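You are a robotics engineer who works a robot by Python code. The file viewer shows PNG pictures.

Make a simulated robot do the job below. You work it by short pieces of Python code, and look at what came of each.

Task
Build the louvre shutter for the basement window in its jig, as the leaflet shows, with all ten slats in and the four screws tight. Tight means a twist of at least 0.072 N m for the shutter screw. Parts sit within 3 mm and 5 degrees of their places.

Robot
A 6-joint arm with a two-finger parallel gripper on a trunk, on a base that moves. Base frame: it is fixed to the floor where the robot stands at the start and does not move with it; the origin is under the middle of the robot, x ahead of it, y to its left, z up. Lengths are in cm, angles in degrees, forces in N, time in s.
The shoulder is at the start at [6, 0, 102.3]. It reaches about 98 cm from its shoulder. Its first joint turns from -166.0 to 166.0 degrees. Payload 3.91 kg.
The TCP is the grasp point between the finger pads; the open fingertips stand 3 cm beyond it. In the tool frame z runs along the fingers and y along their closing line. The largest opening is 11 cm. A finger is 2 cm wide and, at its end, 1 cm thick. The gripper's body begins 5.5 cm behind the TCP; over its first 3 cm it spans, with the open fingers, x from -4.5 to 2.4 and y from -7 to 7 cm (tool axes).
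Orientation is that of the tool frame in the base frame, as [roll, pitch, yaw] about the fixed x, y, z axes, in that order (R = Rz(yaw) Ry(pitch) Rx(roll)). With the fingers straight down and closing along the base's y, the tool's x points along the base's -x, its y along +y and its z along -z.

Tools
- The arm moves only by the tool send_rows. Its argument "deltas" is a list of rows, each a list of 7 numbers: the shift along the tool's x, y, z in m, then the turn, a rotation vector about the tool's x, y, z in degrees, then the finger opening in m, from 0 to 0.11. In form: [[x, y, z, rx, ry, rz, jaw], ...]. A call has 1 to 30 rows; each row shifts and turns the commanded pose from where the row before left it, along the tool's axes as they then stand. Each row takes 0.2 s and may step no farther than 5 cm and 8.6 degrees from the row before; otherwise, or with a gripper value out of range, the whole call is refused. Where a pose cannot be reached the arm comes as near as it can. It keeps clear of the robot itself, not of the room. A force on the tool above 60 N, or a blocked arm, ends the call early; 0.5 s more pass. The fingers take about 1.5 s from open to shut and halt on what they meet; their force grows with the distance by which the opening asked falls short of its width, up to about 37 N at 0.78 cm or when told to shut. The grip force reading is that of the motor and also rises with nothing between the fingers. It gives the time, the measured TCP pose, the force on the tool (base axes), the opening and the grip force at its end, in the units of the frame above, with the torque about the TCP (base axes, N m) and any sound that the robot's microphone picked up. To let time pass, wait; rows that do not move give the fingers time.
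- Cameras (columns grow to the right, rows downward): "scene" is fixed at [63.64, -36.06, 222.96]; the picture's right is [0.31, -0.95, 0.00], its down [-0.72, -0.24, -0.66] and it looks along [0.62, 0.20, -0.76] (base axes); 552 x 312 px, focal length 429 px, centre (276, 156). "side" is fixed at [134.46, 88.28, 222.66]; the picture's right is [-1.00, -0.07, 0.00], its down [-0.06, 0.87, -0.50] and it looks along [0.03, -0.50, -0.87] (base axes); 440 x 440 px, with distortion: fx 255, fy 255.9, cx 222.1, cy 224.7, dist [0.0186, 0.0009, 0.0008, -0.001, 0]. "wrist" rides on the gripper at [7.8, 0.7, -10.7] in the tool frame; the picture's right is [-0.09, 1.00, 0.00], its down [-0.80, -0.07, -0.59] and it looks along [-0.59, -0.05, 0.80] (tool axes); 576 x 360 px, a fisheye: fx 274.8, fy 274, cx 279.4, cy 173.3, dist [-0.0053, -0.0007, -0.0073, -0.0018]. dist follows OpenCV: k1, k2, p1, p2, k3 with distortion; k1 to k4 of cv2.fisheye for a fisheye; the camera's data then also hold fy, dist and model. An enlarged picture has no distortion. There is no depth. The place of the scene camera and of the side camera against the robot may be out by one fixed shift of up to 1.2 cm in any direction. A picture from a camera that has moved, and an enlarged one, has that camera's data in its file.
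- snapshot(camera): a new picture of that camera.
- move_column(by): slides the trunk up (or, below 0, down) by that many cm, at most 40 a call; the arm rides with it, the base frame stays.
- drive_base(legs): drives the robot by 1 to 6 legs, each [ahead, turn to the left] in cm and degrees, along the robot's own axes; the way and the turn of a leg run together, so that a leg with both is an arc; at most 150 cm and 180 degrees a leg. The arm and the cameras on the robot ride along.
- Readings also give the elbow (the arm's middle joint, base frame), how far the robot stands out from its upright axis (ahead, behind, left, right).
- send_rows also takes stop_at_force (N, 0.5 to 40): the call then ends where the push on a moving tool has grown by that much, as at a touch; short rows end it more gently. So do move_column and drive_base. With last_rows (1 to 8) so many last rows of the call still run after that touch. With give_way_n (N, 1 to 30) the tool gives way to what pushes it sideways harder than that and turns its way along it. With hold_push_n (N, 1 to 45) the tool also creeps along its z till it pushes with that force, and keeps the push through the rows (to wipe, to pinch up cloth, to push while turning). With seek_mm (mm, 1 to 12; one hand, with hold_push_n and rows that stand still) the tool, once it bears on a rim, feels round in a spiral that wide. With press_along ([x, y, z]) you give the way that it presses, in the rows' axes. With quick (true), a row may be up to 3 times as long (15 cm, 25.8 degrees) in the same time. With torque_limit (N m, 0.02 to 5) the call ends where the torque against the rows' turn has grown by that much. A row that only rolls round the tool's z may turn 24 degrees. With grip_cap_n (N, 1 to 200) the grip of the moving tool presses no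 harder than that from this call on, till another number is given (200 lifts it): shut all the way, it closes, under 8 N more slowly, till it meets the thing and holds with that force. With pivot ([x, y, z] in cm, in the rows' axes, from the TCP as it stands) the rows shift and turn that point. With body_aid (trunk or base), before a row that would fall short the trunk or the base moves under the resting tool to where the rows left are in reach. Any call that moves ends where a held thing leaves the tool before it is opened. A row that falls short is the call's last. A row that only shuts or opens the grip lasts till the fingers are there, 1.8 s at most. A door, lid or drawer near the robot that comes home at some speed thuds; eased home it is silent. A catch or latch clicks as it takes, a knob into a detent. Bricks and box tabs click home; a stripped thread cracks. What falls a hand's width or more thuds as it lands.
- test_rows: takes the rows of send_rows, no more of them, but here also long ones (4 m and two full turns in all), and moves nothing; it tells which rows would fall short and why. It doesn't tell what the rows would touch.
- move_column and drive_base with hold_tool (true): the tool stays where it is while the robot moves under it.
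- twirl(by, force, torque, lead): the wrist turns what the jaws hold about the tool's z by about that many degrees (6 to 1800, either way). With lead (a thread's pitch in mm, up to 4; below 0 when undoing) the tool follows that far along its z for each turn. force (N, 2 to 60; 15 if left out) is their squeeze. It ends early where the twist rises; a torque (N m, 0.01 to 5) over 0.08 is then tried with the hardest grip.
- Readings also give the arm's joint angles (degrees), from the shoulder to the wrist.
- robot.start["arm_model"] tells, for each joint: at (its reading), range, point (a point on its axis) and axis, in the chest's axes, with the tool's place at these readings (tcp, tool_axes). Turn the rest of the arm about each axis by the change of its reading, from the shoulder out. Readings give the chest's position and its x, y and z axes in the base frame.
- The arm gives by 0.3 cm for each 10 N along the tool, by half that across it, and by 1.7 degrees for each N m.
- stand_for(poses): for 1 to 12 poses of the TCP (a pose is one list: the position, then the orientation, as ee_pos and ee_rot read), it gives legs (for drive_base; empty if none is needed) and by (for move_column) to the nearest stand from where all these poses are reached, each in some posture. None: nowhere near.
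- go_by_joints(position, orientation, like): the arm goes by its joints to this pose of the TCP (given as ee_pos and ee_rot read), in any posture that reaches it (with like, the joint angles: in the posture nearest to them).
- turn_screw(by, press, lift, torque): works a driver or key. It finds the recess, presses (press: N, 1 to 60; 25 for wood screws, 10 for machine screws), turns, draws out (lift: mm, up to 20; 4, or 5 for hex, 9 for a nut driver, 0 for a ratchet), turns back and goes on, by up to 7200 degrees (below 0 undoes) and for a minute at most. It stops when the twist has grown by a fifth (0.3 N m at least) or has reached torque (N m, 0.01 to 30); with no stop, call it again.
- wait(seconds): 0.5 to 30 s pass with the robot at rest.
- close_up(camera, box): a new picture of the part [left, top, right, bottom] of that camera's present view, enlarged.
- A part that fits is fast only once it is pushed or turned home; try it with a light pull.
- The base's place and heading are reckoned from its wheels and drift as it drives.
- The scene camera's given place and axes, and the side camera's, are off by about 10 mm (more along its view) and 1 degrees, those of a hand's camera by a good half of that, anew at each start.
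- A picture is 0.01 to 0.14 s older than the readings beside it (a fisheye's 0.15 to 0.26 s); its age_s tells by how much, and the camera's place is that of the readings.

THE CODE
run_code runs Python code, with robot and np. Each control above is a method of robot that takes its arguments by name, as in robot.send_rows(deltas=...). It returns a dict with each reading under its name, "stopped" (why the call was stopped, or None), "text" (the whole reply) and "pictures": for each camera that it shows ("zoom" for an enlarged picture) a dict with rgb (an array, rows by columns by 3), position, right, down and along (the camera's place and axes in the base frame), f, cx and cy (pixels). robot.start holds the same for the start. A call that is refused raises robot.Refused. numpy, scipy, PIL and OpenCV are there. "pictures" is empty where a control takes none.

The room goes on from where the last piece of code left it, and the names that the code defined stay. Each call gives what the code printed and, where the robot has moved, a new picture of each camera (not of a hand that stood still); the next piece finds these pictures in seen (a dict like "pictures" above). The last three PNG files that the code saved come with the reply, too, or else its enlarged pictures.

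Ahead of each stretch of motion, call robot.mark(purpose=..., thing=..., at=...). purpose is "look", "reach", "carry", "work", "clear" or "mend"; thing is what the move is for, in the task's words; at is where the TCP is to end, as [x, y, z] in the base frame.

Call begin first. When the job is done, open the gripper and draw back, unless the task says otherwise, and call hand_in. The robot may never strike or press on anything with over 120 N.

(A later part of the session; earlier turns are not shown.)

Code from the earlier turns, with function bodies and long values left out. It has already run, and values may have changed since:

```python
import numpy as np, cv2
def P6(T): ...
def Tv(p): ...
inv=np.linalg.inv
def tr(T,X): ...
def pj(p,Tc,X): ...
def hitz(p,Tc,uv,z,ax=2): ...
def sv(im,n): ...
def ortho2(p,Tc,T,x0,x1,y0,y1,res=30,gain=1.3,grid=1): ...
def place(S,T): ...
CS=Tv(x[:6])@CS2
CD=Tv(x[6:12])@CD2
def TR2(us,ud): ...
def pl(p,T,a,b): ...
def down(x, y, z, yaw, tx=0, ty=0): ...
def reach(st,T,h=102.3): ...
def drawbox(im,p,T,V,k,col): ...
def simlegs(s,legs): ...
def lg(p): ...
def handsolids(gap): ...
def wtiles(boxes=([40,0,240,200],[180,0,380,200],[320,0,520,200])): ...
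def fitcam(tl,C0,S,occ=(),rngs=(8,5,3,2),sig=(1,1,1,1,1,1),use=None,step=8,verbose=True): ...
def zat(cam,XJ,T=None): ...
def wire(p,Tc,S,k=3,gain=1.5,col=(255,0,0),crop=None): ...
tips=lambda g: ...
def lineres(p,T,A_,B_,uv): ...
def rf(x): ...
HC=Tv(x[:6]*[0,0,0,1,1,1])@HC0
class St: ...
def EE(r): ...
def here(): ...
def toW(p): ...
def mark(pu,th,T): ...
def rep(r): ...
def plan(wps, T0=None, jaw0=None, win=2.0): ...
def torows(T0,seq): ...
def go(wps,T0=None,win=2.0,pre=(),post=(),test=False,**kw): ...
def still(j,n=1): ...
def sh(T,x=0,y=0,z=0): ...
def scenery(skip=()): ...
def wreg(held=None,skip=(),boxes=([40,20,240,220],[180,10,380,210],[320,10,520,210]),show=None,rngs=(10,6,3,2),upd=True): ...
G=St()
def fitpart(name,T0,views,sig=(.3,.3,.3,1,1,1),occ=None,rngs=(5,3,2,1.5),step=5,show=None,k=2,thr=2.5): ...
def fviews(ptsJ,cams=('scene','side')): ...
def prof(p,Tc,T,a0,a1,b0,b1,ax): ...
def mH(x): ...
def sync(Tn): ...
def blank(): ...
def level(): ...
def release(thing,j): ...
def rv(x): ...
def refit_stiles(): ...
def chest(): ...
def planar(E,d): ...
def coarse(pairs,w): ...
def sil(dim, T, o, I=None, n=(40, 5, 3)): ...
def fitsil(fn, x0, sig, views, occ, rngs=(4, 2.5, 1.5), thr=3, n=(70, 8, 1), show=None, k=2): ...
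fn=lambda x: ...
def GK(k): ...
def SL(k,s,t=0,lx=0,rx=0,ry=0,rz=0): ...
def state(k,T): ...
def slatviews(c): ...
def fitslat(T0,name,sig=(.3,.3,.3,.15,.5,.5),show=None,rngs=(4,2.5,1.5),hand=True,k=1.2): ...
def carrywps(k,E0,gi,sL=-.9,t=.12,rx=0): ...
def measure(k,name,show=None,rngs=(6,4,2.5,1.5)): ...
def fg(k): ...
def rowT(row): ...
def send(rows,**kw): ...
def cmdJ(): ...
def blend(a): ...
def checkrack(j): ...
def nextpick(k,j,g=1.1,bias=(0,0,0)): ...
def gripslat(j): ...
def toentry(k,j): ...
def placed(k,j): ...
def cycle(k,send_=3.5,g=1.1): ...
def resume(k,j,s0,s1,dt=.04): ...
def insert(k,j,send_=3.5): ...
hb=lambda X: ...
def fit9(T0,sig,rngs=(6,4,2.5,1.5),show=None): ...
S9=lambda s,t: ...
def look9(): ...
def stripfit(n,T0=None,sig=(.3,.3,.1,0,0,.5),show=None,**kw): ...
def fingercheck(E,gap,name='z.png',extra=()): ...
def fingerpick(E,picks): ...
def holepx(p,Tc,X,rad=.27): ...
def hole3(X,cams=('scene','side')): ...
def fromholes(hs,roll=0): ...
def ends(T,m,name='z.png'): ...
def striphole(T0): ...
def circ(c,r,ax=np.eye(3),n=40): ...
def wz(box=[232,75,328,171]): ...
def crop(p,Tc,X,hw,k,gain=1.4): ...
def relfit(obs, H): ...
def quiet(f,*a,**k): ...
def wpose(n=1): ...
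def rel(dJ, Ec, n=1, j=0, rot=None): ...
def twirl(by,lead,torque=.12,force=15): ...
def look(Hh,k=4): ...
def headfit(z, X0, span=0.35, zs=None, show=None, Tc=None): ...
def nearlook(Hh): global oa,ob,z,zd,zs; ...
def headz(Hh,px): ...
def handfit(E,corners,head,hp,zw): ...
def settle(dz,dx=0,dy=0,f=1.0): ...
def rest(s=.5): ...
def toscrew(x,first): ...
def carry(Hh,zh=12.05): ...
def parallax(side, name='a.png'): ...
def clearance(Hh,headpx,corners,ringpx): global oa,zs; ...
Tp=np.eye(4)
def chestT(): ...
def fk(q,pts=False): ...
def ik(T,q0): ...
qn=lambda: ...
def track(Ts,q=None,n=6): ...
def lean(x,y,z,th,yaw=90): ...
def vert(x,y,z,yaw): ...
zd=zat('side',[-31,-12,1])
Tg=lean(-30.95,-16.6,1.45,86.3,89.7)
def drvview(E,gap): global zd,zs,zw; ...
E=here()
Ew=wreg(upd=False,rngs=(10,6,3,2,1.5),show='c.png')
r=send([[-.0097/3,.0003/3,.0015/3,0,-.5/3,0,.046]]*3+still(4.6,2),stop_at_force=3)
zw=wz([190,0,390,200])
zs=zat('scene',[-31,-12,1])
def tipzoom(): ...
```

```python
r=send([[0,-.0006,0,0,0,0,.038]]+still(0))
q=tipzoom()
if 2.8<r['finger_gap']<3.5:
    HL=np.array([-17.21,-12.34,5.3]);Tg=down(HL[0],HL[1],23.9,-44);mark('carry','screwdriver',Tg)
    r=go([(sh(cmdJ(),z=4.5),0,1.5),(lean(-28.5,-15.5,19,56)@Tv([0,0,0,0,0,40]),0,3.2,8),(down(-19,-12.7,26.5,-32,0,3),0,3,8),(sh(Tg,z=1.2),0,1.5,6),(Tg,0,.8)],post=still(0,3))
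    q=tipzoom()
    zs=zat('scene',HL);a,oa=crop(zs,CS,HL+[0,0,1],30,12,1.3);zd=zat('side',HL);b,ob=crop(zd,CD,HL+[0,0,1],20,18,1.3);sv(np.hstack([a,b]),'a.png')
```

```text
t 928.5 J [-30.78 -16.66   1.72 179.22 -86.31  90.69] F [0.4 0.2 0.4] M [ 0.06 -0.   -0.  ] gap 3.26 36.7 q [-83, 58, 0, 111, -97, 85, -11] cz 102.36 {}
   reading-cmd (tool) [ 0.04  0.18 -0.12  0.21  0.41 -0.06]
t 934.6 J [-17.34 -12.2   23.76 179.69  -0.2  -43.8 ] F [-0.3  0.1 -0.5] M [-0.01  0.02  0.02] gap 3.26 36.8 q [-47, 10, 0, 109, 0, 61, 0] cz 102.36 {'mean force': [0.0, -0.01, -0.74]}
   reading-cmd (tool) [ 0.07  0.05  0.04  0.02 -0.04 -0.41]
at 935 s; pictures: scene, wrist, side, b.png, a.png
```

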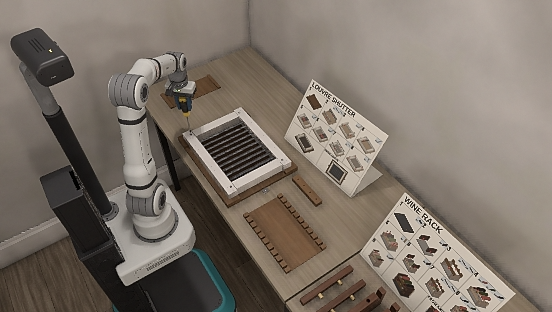

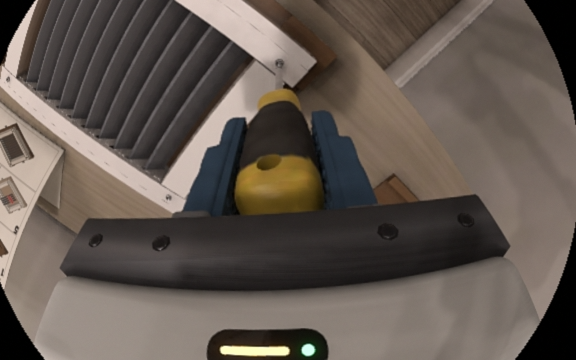

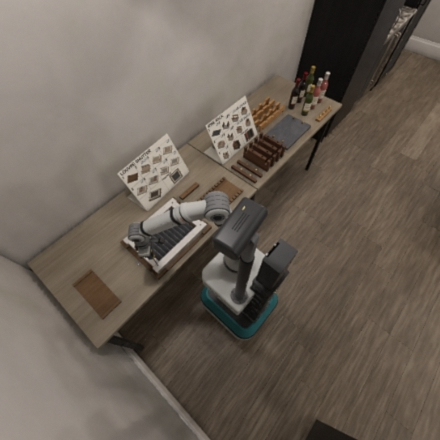

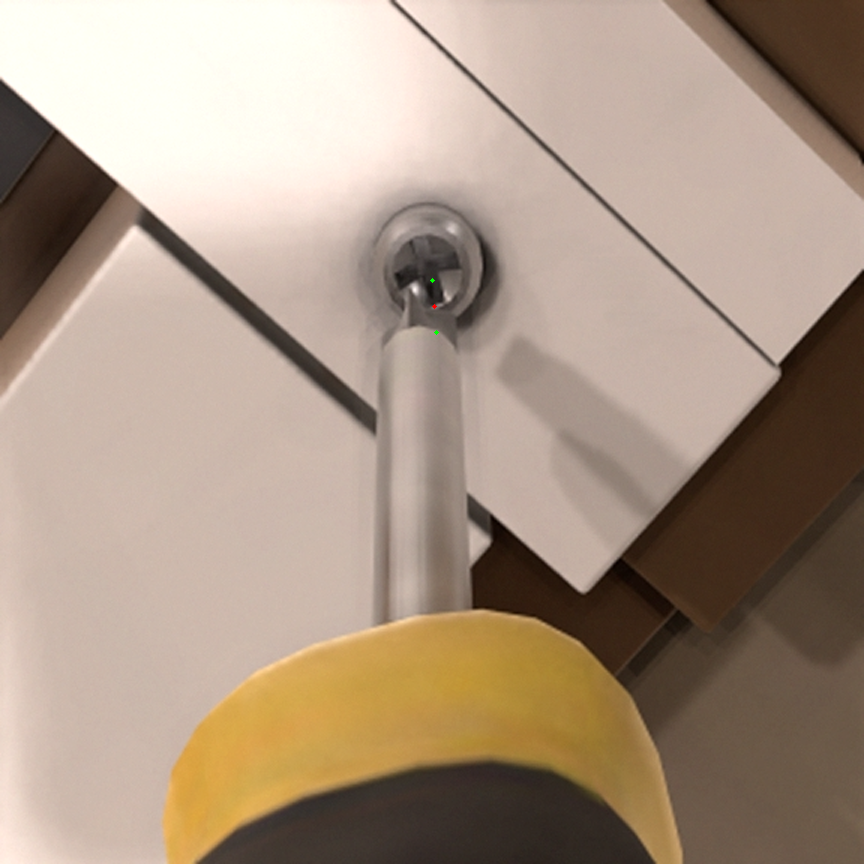

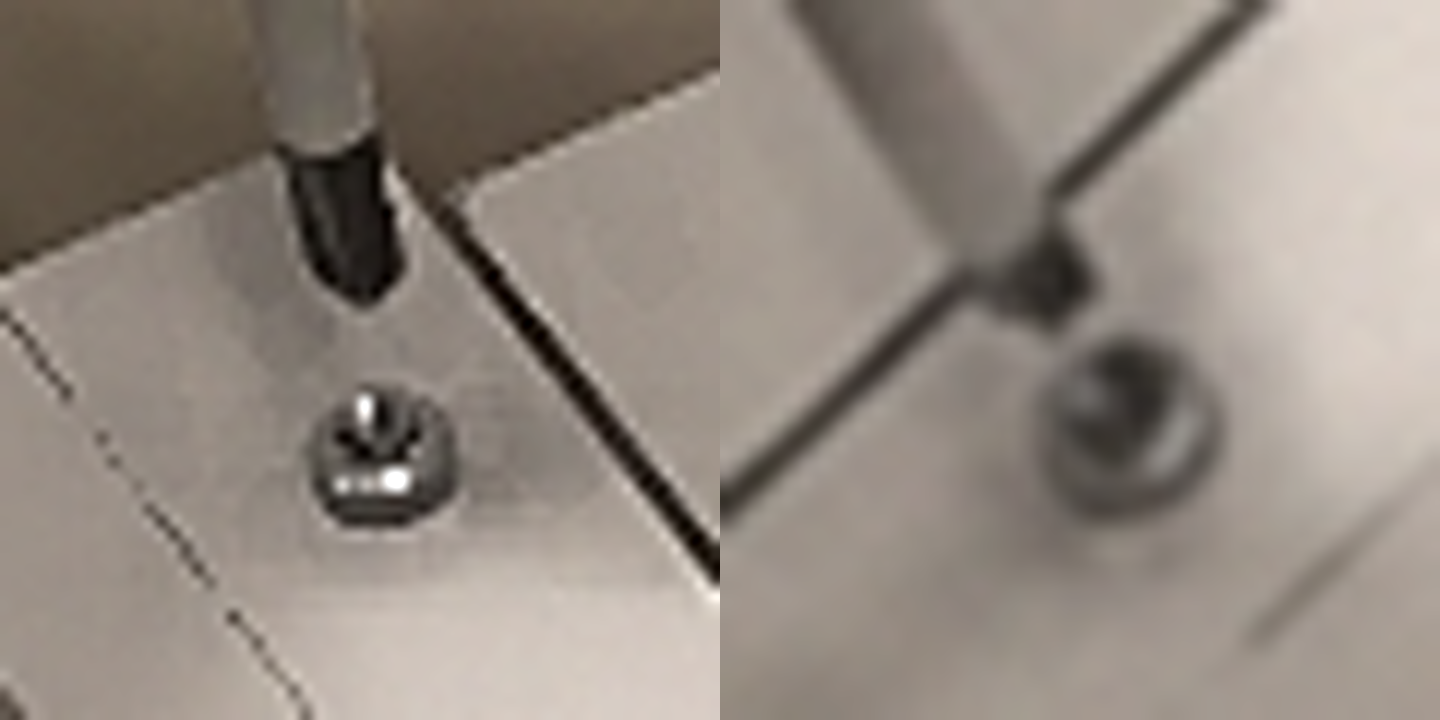

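```python
def tipfit(Hh,wh,sh_,st,wt=(421,307),extra=()):
    H=Hh+[0,0,.38];Cw=here()@HC;Cw[:3,3]+=H-hitz(q,Cw,np.array(wh)/1.5,H[2])
    obs=[(q,Cw,np.array(wh)/1.5,np.array(wt)/1.5,.6),(zs,CS,np.array(sh_)/12+oa,np.array(st)/12+oa,2)]+list(extra)
    d,f=relfit(obs,H);print('tip - recess',d.round(3),f.round(2));return d
d=tipfit(HL,(428,272),(378,433),(365,303));blank()
```

```text
tip - recess [0.049 0.046 1.132] [-0.38  0.3  -0.81  0.38]
at 935 s; pictures: z.png
```

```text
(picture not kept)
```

```python
def drive(torque=.12,by=900):
    r=robot.turn_screw(by=by,press=10,lift=4,torque=torque);print(r['text']);G.r=r;G.log.append({k:v for k,v in r.items() if k!='pictures'});G.cmd=EE(r);print('J',P6(here()).round(2));return r
def tiplook(Hh):
    global q,zs,zd,oa,ob
    q=tipzoom();zs=zat('scene',Hh);a,oa=crop(zs,CS,Hh+[0,0,1],30,12,1.3);zd=zat('side',Hh);b,ob=crop(zd,CD,Hh+[0,0,1],20,18,1.3);sv(np.hstack([a,b]),'a.png')
mark('work','screw',sh(here(),z=-1.4))
r=send(rel([-.035,-.035,-.52],here(),2))
r=drive()
tiplook(HL)
```

```text
t 935.3 J [-17.16 -12.2   23.35 179.69  -0.2  -43.8 ] F [-0.1 -0.1 -1.7] M [ 0.01 -0.   -0.01] gap 3.26 36.9 q [-47, 11, 0, 109, 0, 60, 0] cz 102.36 {}
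   reading-cmd (tool) [ 0.2  -0.13 -0.07  0.02 -0.04 -0.41]
t: 973.0
ee_pos: [178.04, 40.27, 104.4]
ee_rot: [179.6, 0.6, 139.8]
contact_force: [0.5, 0.0, 1.2]
wrist_torque: [0.0, 0.01, 0.01]
finger_gap: 3.26
finger_force: 37.5
joint angles: [-47.1, 10.5, 0.0, 111.1, -0.2, 57.8, 51.5]
elbow: [144.91, 33.16, 140.94]
trunk travel left (down, up): [-44.9, 16.1]
robot x, y, heading: [129.31, 34.97, -35.9]
stands out: [42.0, 26.0, 38.5, 26.3]
chest position: [129.22, 35.0, 102.35]
chest axes: [[0.8096, -0.587, 0.0001], [0.587, 0.8096, 0.0], [0.0, 0.0, 1.0]]
turned: 105.0
stopped: the twist has grown
J [-17.15 -12.44  22.57 179.49   0.29 -95.  ]
at 973 s; pictures: scene, wrist, side, b.png, a.png
```

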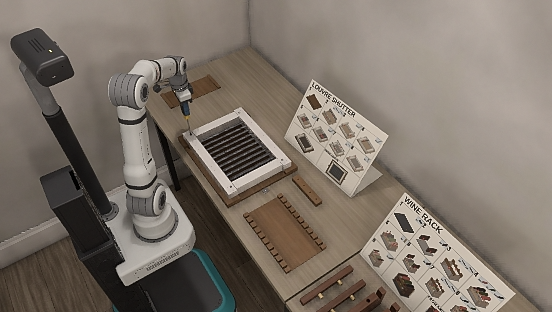

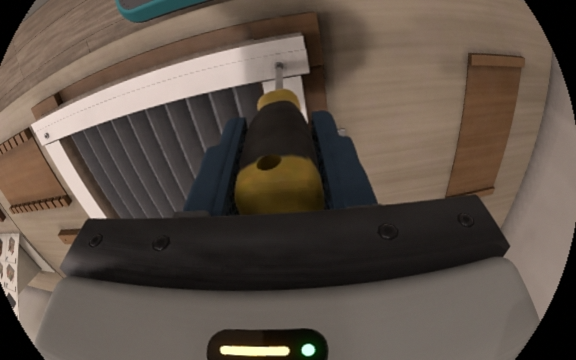

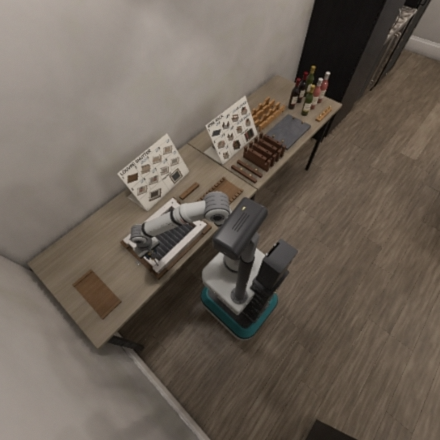

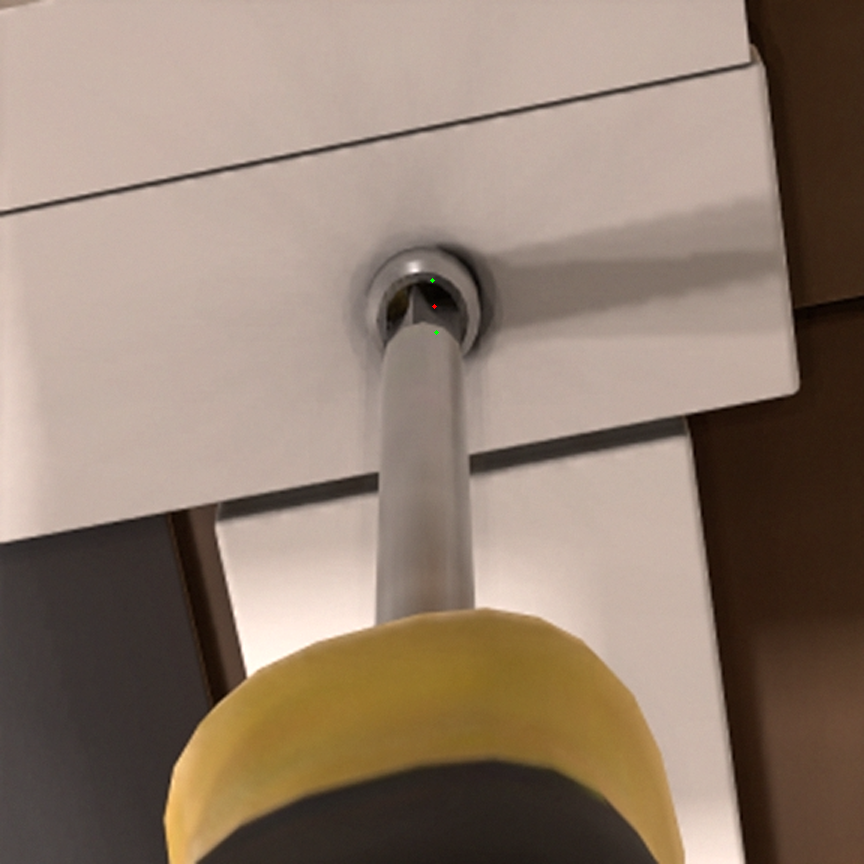

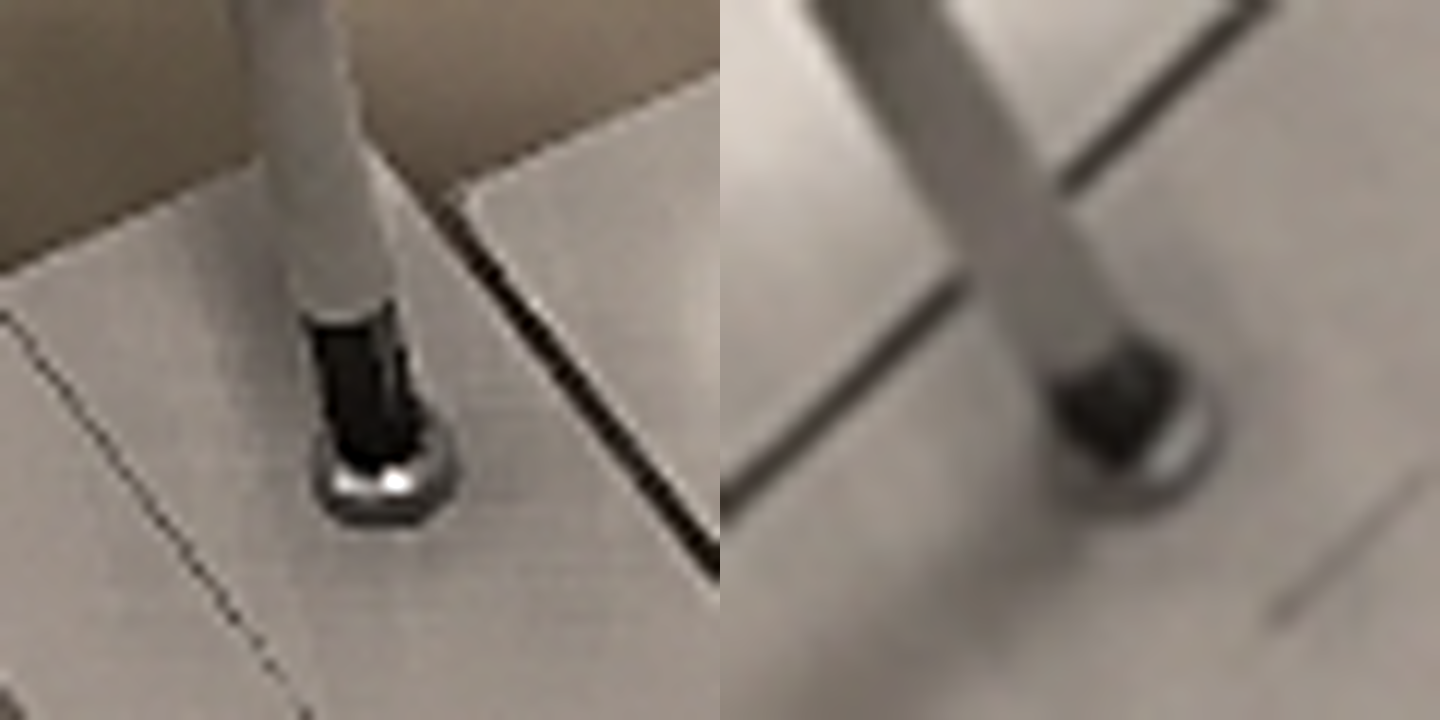

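```python
import inspect
mark('work','shutter screw',here())
a=P6(here()).copy()
r=send([[0,0,0,0,0,1.2,0]]*14,hold_push_n=9,torque_limit=0.085)
print(r['text'])
print(a.round(2),P6(here()).round(2))
w=rest();print(w['text'])
```

```text
t 974.1 J [-17.16 -12.45  22.57 179.4    0.29 -97.3 ] F [0.4 0.3 0.7] M [-0.04 -0.03  0.03] gap 3.26 36.6 q [-47, 10, 0, 111, 0, 58, 54] cz 102.35 {'stopped': 'stopped in row 4: the torque grew by the amount asked; the commanded pose is now the measured one'}
   reading-cmd (tool) [-0.  0.  0.  0. -0.  0.]
t: 974.1
ee_pos: [178.03, 40.28, 104.4]
ee_rot: [179.5, 0.6, 137.5]
contact_force: [0.0, -0.5, 0.7]
wrist_torque: [0.0, 0.05, 0.03]
finger_gap: 3.26
finger_force: 36.6
joint angles: [-47.2, 10.5, 0.0, 111.1, -0.3, 57.7, 53.9]
elbow: [144.91, 33.16, 140.94]
joints allow a turn about the tool's z of: [110.0, -220.0]
trunk travel left (down, up): [-44.9, 16.1]
robot x, y, heading: [129.31, 34.97, -35.9]
stands out: [42.0, 26.0, 38.6, 26.3]
chest position: [129.22, 35.0, 102.35]
chest axes: [[0.8096, -0.587, 0.0], [0.587, 0.8096, 0.0], [-0.0001, 0.0, 1.0]]
stopped in row 4: the torque grew by the amount asked; the commanded pose is now the measured one
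[-17.15 -12.44  22.57 179.49   0.29 -95.  ] [-17.16 -12.45  22.57 179.4    0.29 -97.3 ]
t 974.6 J [-17.16 -12.45  22.57 179.5    0.29 -97.3 ] F [-0.9  0.9 -0.3] M [ 0.03 -0.06  0.02] gap 3.26 37.6 q [-47, 10, 0, 111, 0, 58, 54] cz 102.36 {'mean force': [0.31, -0.37, 0.77]}
t: 974.6
ee_pos: [178.03, 40.28, 104.4]
ee_rot: [179.6, 0.6, 137.5]
contact_force: [1.2, 0.2, -0.3]
mean force: [0.31, -0.37, 0.77]
wrist_torque: [-0.07, 0.01, 0.02]
finger_gap: 3.26
finger_force: 37.6
joint angles: [-47.2, 10.5, 0.0, 111.1, -0.3, 57.7, 53.9]
elbow: [144.91, 33.16, 140.94]
trunk travel left (down, up): [-44.9, 16.1]
robot x, y, heading: [129.31, 34.97, -35.9]
stands out: [42.0, 26.0, 38.6, 26.3]
chest position: [129.23, 35.0, 102.36]
chest axes: [[0.8096, -0.587, 0.0], [0.587, 0.8096, 0.0], [0.0001, 0.0, 1.0]]
at 975 s; pictures: scene, wrist, side
```

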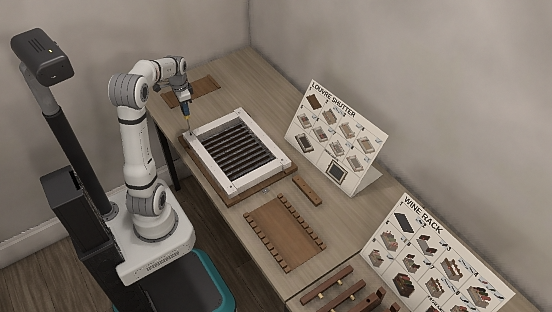

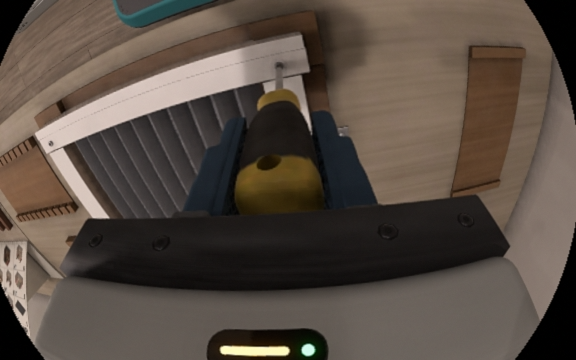

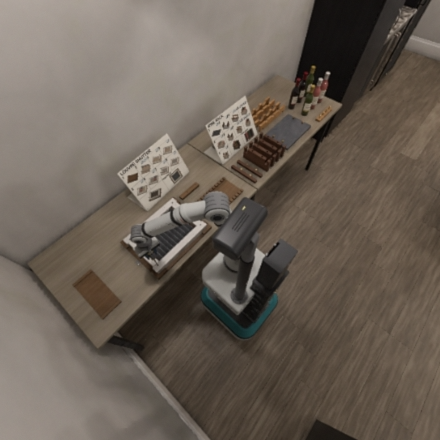

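```python
M=np.array([l['wrist_torque'] for l in G.log if 'wrist_torque' in l]);print(len(M))
print(M[-40:])
print(np.median(np.abs(M[-60:]-np.median(M[-60:],0)),0)*1.48)
ms=[]
for i in range(6):
    s=robot.snapshot(camera='wrist')
    ms.append(s.get('wrist_torque'))
print(ms)
```

```text
181
[[-0.01  0.03 -0.01]
 [-0.04  0.04  0.02]
 [ 0.02  0.01 -0.04]
 [-0.03 -0.01 -0.01]
 [-0.03 -0.01 -0.01]
 [ 0.02  0.    0.  ]
 [ 0.03  0.03  0.02]
 [ 0.02  0.05 -0.02]
 [-0.02 -0.03  0.1 ]
 [-0.04  0.03  0.05]
 [ 0.04  0.   -0.01]
 [-0.03  0.04 -0.02]
 [-0.04 -0.03  0.02]
 [ 0.04  0.04  0.02]
 [ 0.05 -0.06 -0.08]
 [ 0.01  0.03 -0.01]
 [ 0.03 -0.07 -0.02]
 [-0.05  0.15  0.02]
 [ 0.05  0.04  0.  ]
 [ 0.01 -0.02 -0.05]
 [ 0.12  0.02  0.02]
 [ 0.06  0.03  0.06]
 [ 0.    0.   -0.06]
 [-0.01 -0.04  0.01]
 [ 0.    0.01  0.02]
 [ 0.05  0.01  0.02]
 [-0.02 -0.01  0.01]
 [-0.03  0.01 -0.01]
 [ 0.01  0.03 -0.02]
 [ 0.03  0.01  0.04]
 [ 0.05  0.03  0.01]
 [-0.04  0.02  0.  ]
 [ 0.   -0.01  0.02]
 [-0.02  0.   -0.01]
 [-0.04 -0.05  0.  ]
 [ 0.02  0.    0.02]
 [-0.01 -0.01 -0.01]
 [ 0.    0.01  0.01]
 [ 0.    0.05  0.03]
 [-0.07  0.01  0.02]]
[0.03 0.03 0.03]
[None, None, None, None, None, None]
at 975 s; pictures: none, as the robot has not moved
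```

```python
def mtorque(n=14):
    Ms=[];Fs=[]
    for i in range(n):
        w=robot.wait(seconds=.5);Ms.append(w['wrist_torque']);Fs.append(w['mean force'])
    Ms=np.array(Ms);print('M',Ms.mean(0).round(3),'+-',(Ms.std(0)/np.sqrt(n)).round(3),'F',np.mean(Fs,0).round(2),'rot',w['ee_rot'],'q6',w['joint angles'][-1]);return Ms
mtorque()
r=send(still(0,5),hold_push_n=9)
r=send([[0,0,0,0,0,1.0,0]]*2+still(0,2))
mtorque()
```

```text
M [0.009 0.001 0.039] +- [0.004 0.006 0.004] F [-0.   -0.05  0.46] rot [179.6, 0.6, 137.5] q6 53.9
t 982.9 J [-17.15 -12.46  22.57 179.4    0.29 -97.3 ] F [-0.   0.6  8.1] M [-0.02 -0.03  0.07] gap 3.26 37.0 q [-47, 10, 0, 111, 0, 58, 54] cz 102.28 {'mean force': [-0.43, -0.28, 6.21]}
   reading-cmd (tool) [ 0.01 -0.01 -0.    0.   -0.    0.  ]
t 983.8 J [-17.14 -12.49  22.57 179.41   0.49 -98.7 ] F [0.8 0.1 9.8] M [-0.01 -0.07  0.16] gap 3.26 36.4 q [-47, 10, 0, 111, 0, 58, 55] cz 102.28 {'mean force': [-0.81, -0.35, 10.2]}
   reading-cmd (tool) [ 0.04 -0.02 -0.    0.01 -0.21 -0.6 ]
M [-0.031  0.08   0.125] +- [0.005 0.005 0.007] F [-0.51 -0.23  9.66] rot [179.5, 0.8, 136.1] q6 55.5
at 991 s; pictures: scene, wrist, side
```

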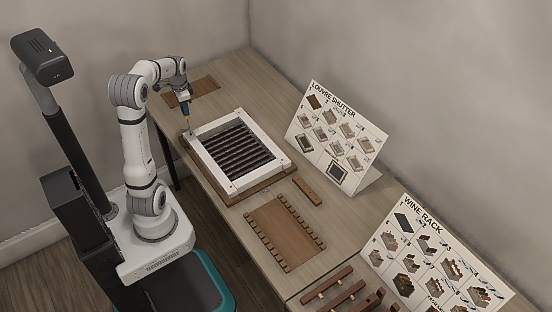

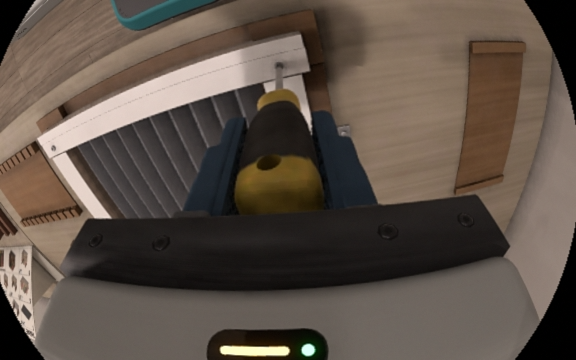

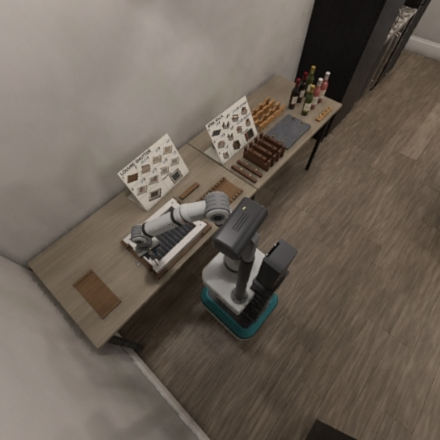

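```python
TIP=np.array([0,-.08,17.0,1])
print('tip by readings',(here()@TIP).round(2))
c=cmdJ();print(P6(c).round(2))
T1=c@Tv([0,0,-.15,0,0,-1.5]);T2=c@Tv([0,0,-2.2,0,0,-1.5])
Tn=down(17.12,-12.337,23.9,-90)
mark('reach','shutter screw',Tn)
go([(T1,0,.2),(T2,0,1.0),(down(15.5,-12.34,25.0,-90),0,3.0,6),(Tn,0,.8)],post=still(0,3))
print('tip by readings',(here()@TIP).round(2))
Hh=np.array([17.20,-12.337,5.3]);tiplook(Hh)
```

```text
tip by readings [-17.22 -12.33   5.58   1.  ]
[-17.16 -12.45  22.57 179.39   0.27 -99.3 ]
t 995.4 J [  17.07  -12.46   23.35 -179.84   -0.4   -90.4 ] F [ 0.6 -0.2 -0.5] M [ 0.    0.03 -0.  ] gap 3.26 36.8 q [3, -9, 0, 131, 0, 58, -3] cz 102.28 {'mean force': [-0.13, -0.25, -0.85]}
   reading-cmd (tool) [-0.19  0.04  0.52  0.21  0.18 -0.2 ]
tip by readings [ 17.2  -12.58   6.35   1.  ]
at 995 s; pictures: scene, wrist, side, b.png, a.png
```

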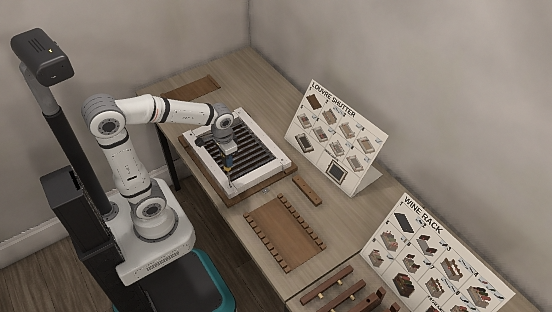

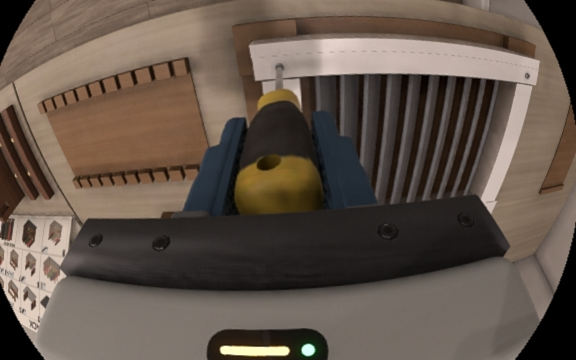

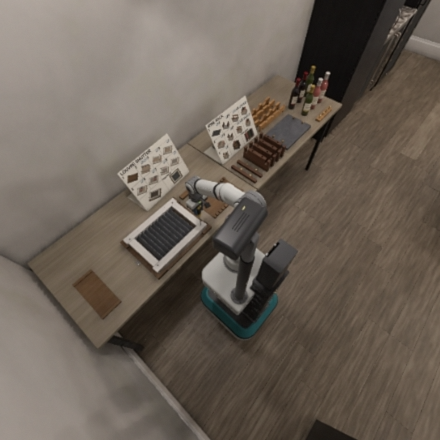

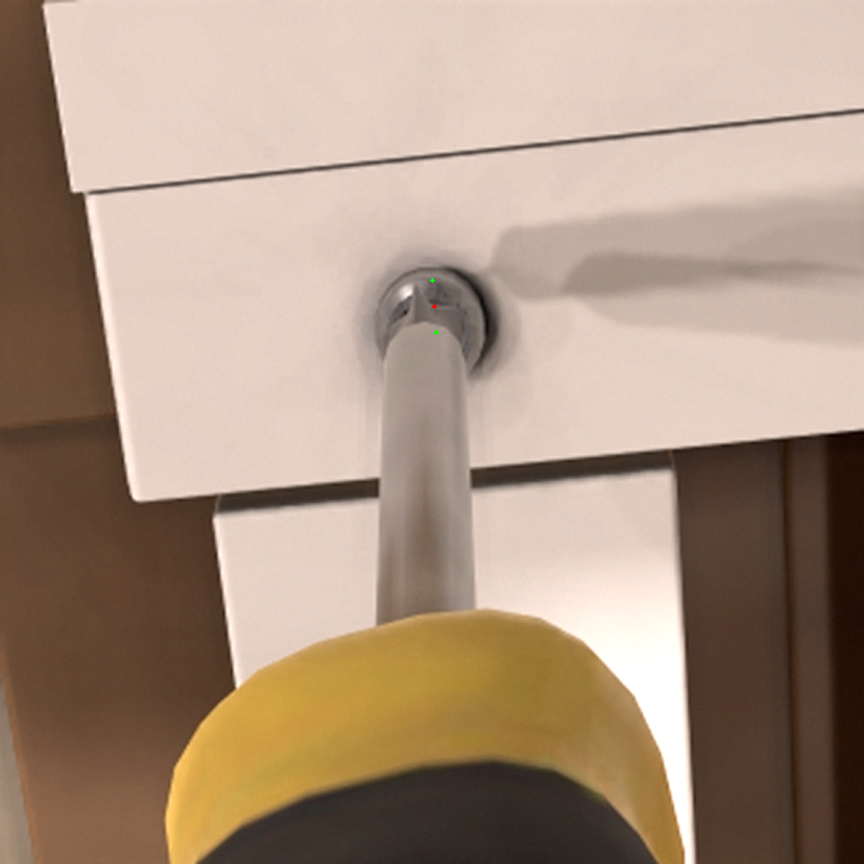

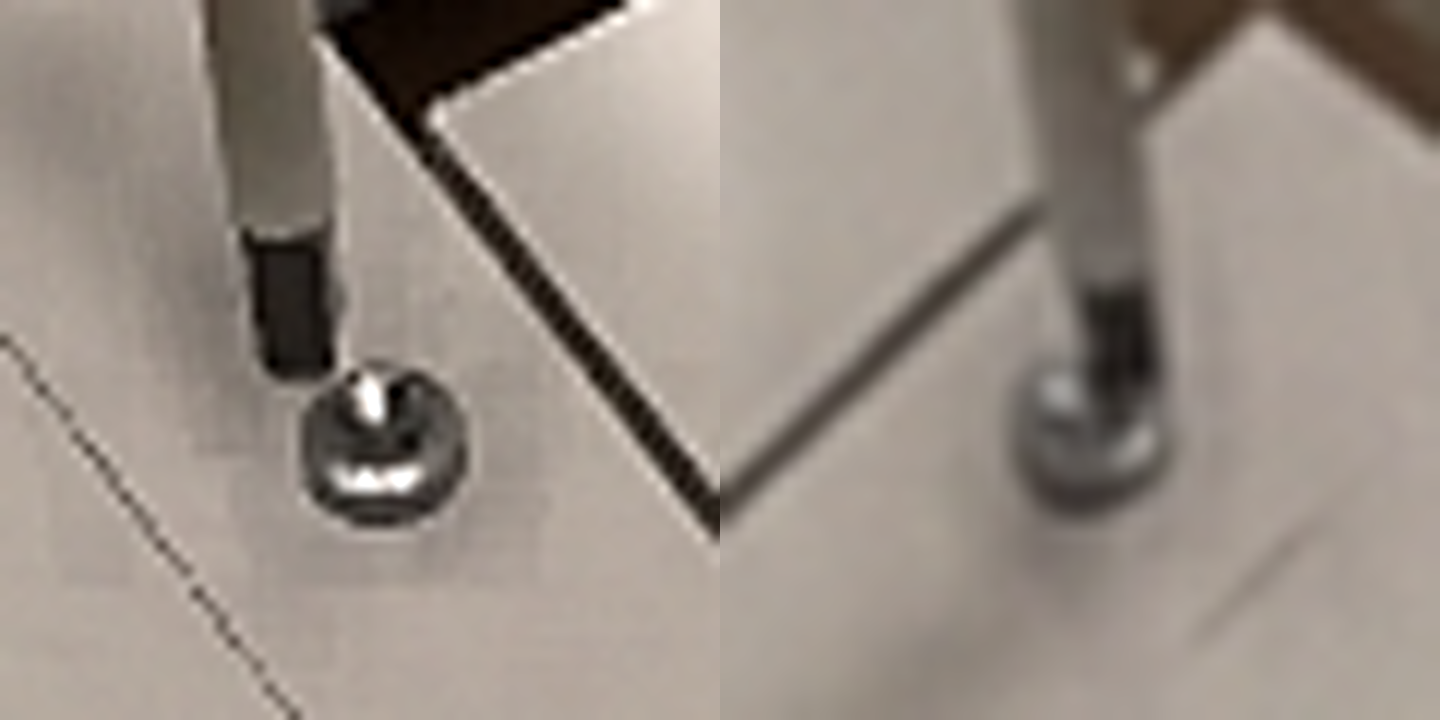

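```python
G.cmd=EE(G.r)
d=tipfit(Hh,(431,329),(383,421),(297,366))
print(oa,ob)
H=Hh+[0,0,.38];Cw=here()@HC;Cw[:3,3]+=H-hitz(q,Cw,np.array((431,329))/1.5,H[2])
d2=tipfit(Hh,(431,329),(383,421),(297,366),extra=[(zd,CD,(np.array((1093,415))-[720,0])/18+ob,(np.array((1122,388))-[720,0])/18+ob,3)])
```

```text
tip - recess [ 0.035 -0.417  0.907] [ 0.   -1.05  1.6  -0.96]
(244, 117) (198, 197)
tip - recess [ 0.005 -0.388  0.814] [ 1.68 -0.88  2.13 -0.24  1.87 -1.13]
at 995 s; pictures: none, as the robot has not moved
```

```python
r=send(rel([-.01,.38,-.22],cmdJ(),2)+still(0,3))
print('tip by readings',(here()@TIP).round(2));tiplook(Hh)
```

```text
t 996.5 J [  17.1   -12.06   23.25 -179.94   -0.4   -90.4 ] F [ 0.5  1.  -0.2] M [-0.04 -0.01  0.  ] gap 3.26 36.8 q [2, -8, 0, 131, 0, 57, -3] cz 102.28 {'mean force': [-0.17, 0.05, -0.72]}
   reading-cmd (tool) [-0.02 -0.04 -0.12 -0.1  -0.   -0.  ]
tip by readings [ 17.2  -12.18   6.25   1.  ]
at 997 s; pictures: scene, wrist, side, b.png, a.png
```

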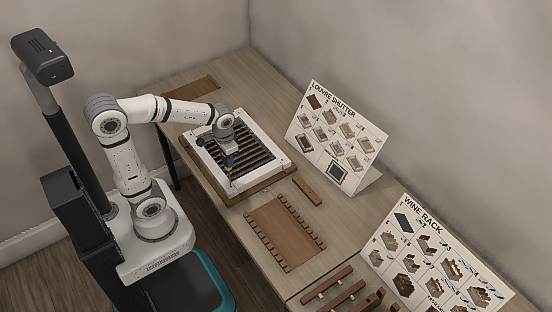

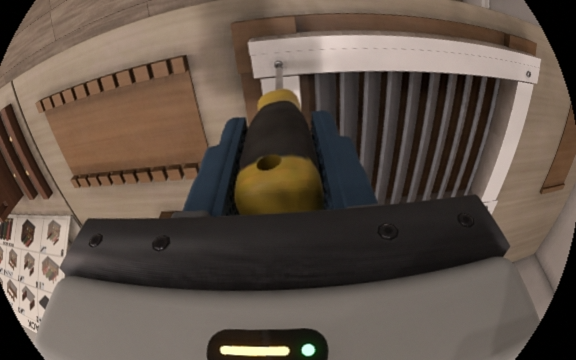

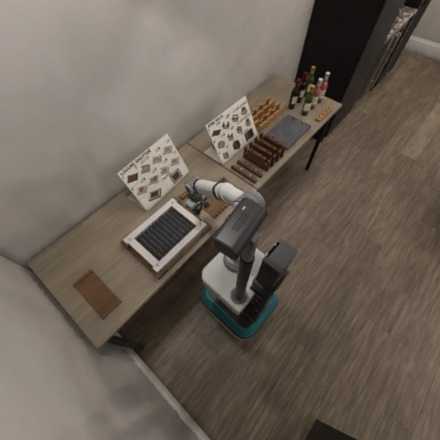

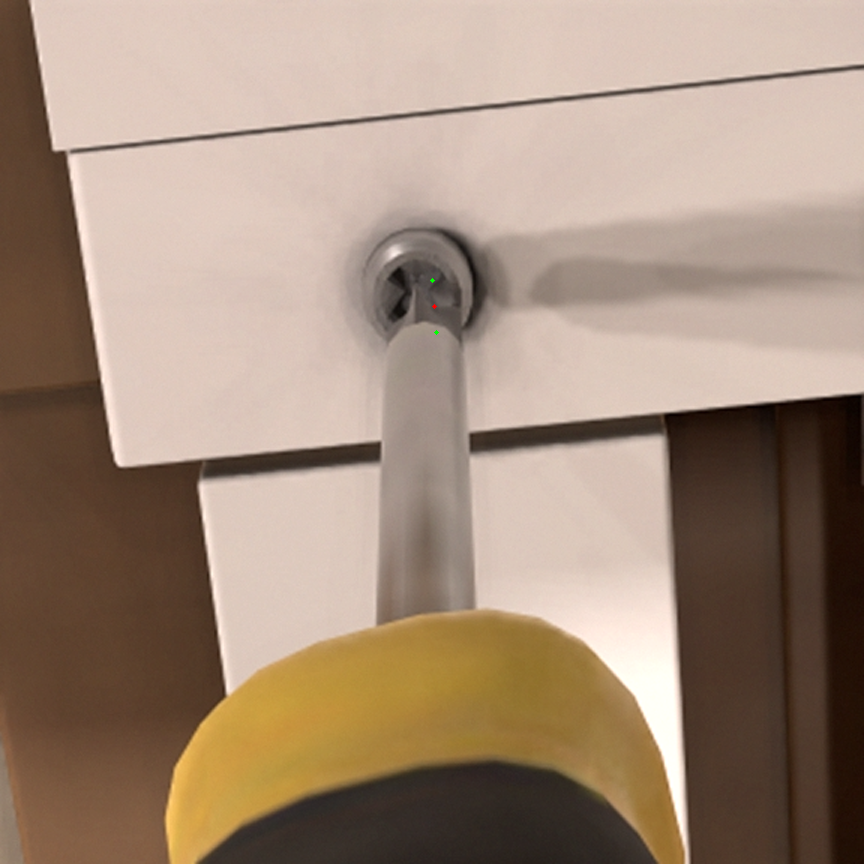

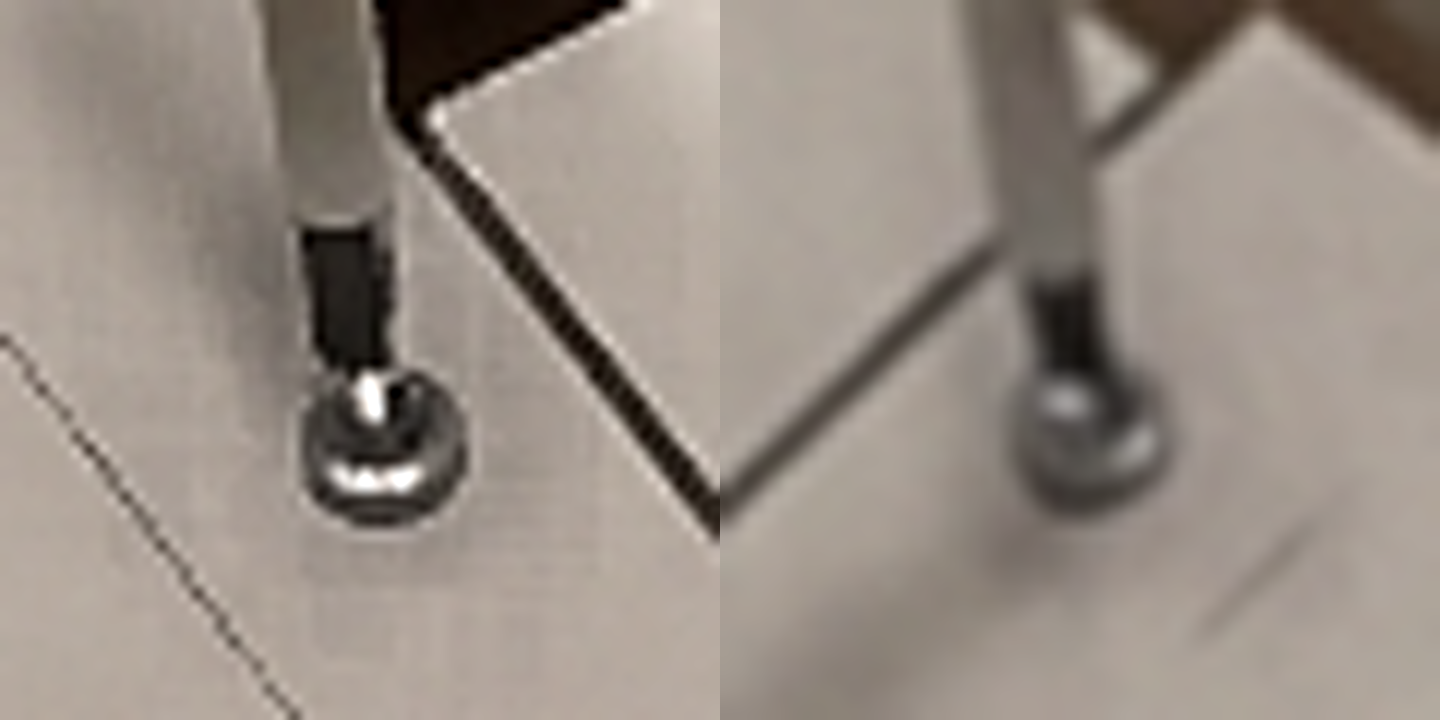

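```python
d=tipfit(Hh,(418,293),(383,421),(355,358),extra=[(zd,CD,(np.array((1093,415))-[720,0])/18+ob,(np.array((1073,378))-[720,0])/18+ob,3)])
if np.hypot(*d[:2])<.13 and .3<d[2]<1:
    mark('work','shutter screw',sh(here(),0,0,-.9));drive()
```

```text
tip - recess [-0.054 -0.032  0.557] [ 1.19 -0.51  1.61 -0.35  1.64 -0.54]
t: 1015.8
ee_pos: [158.52, 11.94, 104.28]
ee_rot: [180.0, 0.3, 71.5]
contact_force: [-0.1, 0.6, 0.0]
wrist_torque: [-0.03, 0.04, 0.01]
finger_gap: 3.26
finger_force: 37.5
joint angles: [2.8, -7.6, 0.0, 131.7, -0.3, 55.7, 69.8]
elbow: [133.4, 32.4, 142.39]
trunk travel left (down, up): [-44.9, 16.1]
robot x, y, heading: [129.31, 34.97, -35.9]
stands out: [43.3, 26.0, 26.3, 26.3]
chest position: [129.27, 35.03, 102.27]
chest axes: [[0.8096, -0.587, 0.0001], [0.587, 0.8096, 0.0], [0.0, 0.0001, 1.0]]
turned: 4.0
stopped: the twist has grown
J [  17.25  -12.06   22.37 -179.76    0.08 -163.3 ]
at 1016 s; pictures: scene, wrist, side
```

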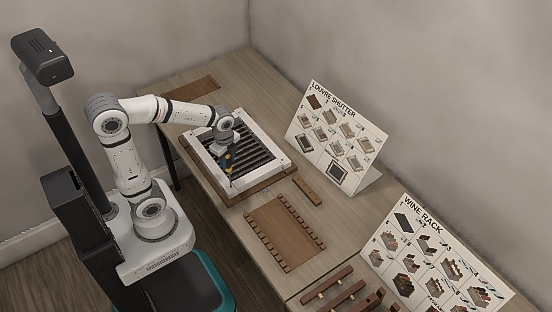

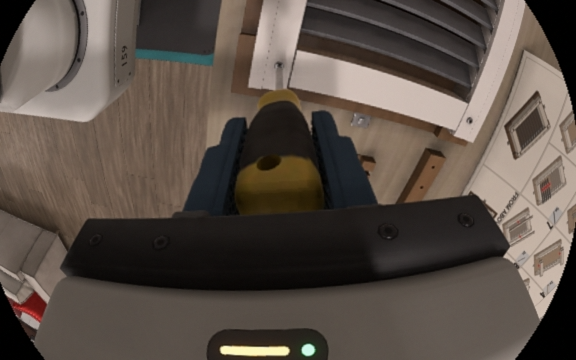

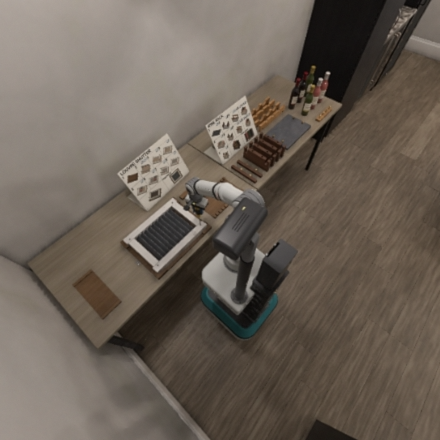

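```python
r=send(still(0,4)+[[0,0,0,0,0,1.0,0]]*3+still(0,2),hold_push_n=10)
mtorque(12)
print('tip by readings',(here()@TIP).round(2))
```

```text
t 1017.8 J [  17.25  -12.07   22.37 -179.85    0.19 -166.2 ] F [-0.4 -0.6  8.8] M [-0.07  0.03  0.01] gap 3.26 36.6 q [3, -8, 0, 132, 0, 56, 73] cz 102.28 {'mean force': [-0.22, -0.04, 8.97]}
   reading-cmd (tool) [-0.   -0.01  0.   -0.08 -0.1  -0.1 ]
M [0.045 0.05  0.027] +- [0.005 0.009 0.005] F [-0.33  0.18  8.43] rot [179.9, 0.4, 68.6] q6 73.0
tip by readings [ 17.34 -12.18   5.37   1.  ]
at 1024 s; pictures: scene, wrist, side
```

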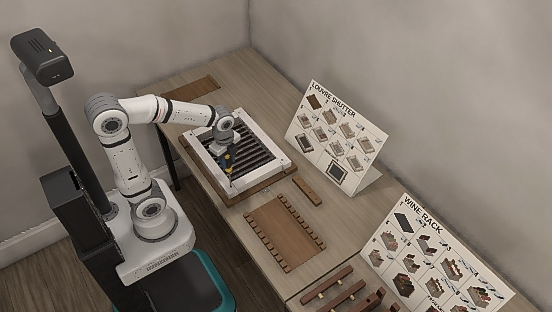

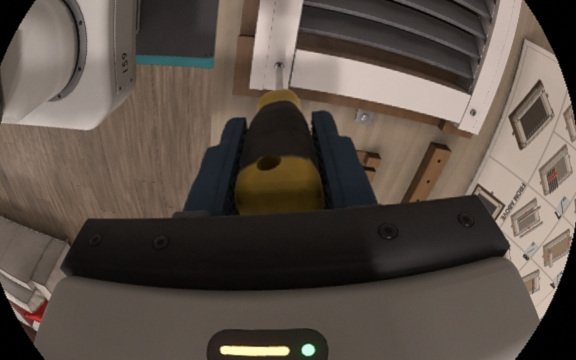

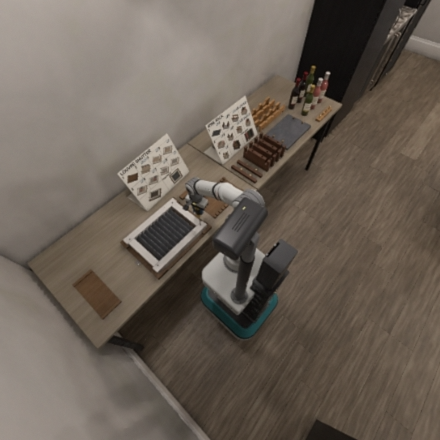

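```python
r=send([[0,0,0,0,0,.75,0]]*2+still(0,1))
mtorque(10)
```

```text
t 1024.5 J [  17.24  -12.07   22.37 -179.84   -0.   -167.6 ] F [ 0.1 -0.5  8.7] M [-0.04 -0.05  0.06] gap 3.26 37.3 q [3, -8, 0, 132, 0, 56, 74] cz 102.28 {}
   reading-cmd (tool) [ 0.01 -0.01 -0.   -0.08  0.1  -0.2 ]
M [0.047 0.044 0.053] +- [0.007 0.009 0.004] F [-0.51  0.19  8.43] rot [179.9, 0.3, 67.2] q6 74.4
at 1030 s; pictures: scene, wrist, side
```

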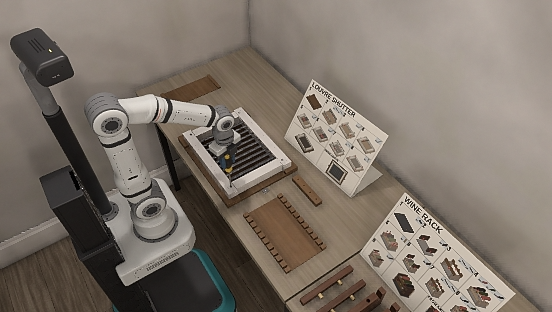

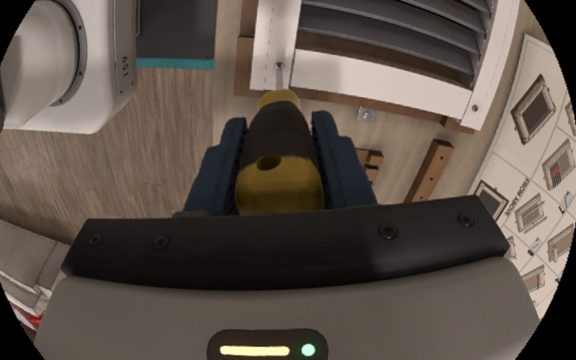

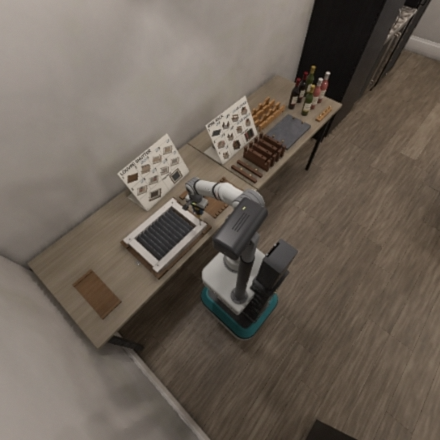

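```python
r=send([[0,0,0,0,0,.75,0]]*2+still(0,1))
mtorque(10)
```

```text
t 1030.3 J [  17.24  -12.08   22.37 -179.84    0.11 -169.2 ] F [-0.1 -0.8  8.5] M [-0.06  0.    0.14] gap 3.26 37.0 q [3, -8, 0, 132, 0, 56, 76] cz 102.28 {}
   reading-cmd (tool) [ 0.01 -0.02 -0.   -0.07 -0.   -0.1 ]
M [0.036 0.061 0.122] +- [0.007 0.004 0.01 ] F [-0.36  0.22  8.34] rot [180.0, 0.2, 65.7] q6 76.0
at 1035 s; pictures: scene, wrist, side
```

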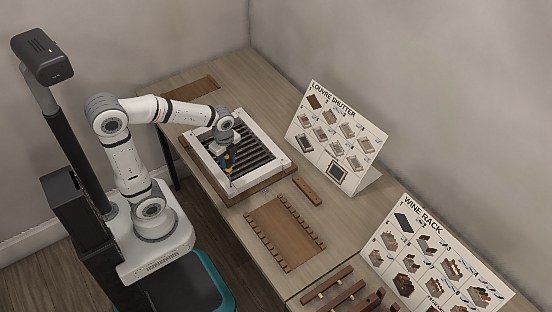

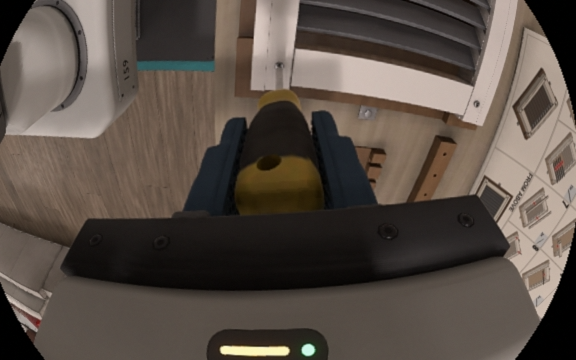

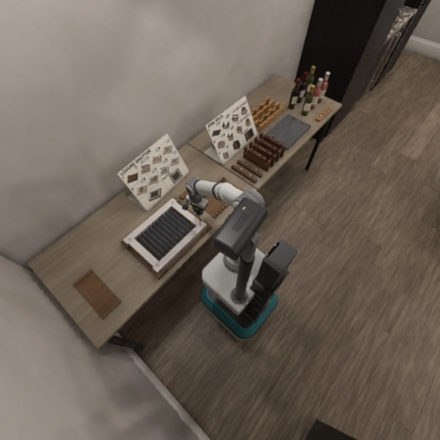

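```python
G.cmd=G.cmd@Tv([0,0,.28,0,0,0]);c=cmdJ();print(P6(c).round(2))
T1=c@Tv([0,0,-.2,0,0,-2]);T2=c@Tv([0,0,-2.4,0,0,-2])
Tn=down(17.17,12.47,23.5,-90)
mark('reach','shutter screw',Tn)
go([(T1,0,.25),(T2,0,1.1),(down(17.17,11.2,24.9,-92),0,2.6,8),(Tn,0,.7)],post=still(0,3))
print('tip by readings',(here()@TIP).round(2))
Hh=np.array([17.182,12.376,5.3]);tiplook(Hh)
```

```text
[  17.25  -12.06   22.09 -179.77    0.11 -169.3 ]
t 1039.5 J [ 17.21  12.56  23.13 179.96   0.1  -90.4 ] F [ 0.1 -0.1 -0.1] M [ 0.    0.01 -0.05] gap 3.25 37.1 q [1, 25, 0, 89, 0, 66, -2] cz 102.34 {'mean force': [-0.12, -0.01, -0.89]}
   reading-cmd (tool) [-0.07  0.01  0.06 -0.05 -0.17  0.3 ]
tip by readings [17.28 12.59  6.13  1.  ]
at 1040 s; pictures: scene, wrist, side, b.png, a.png
```

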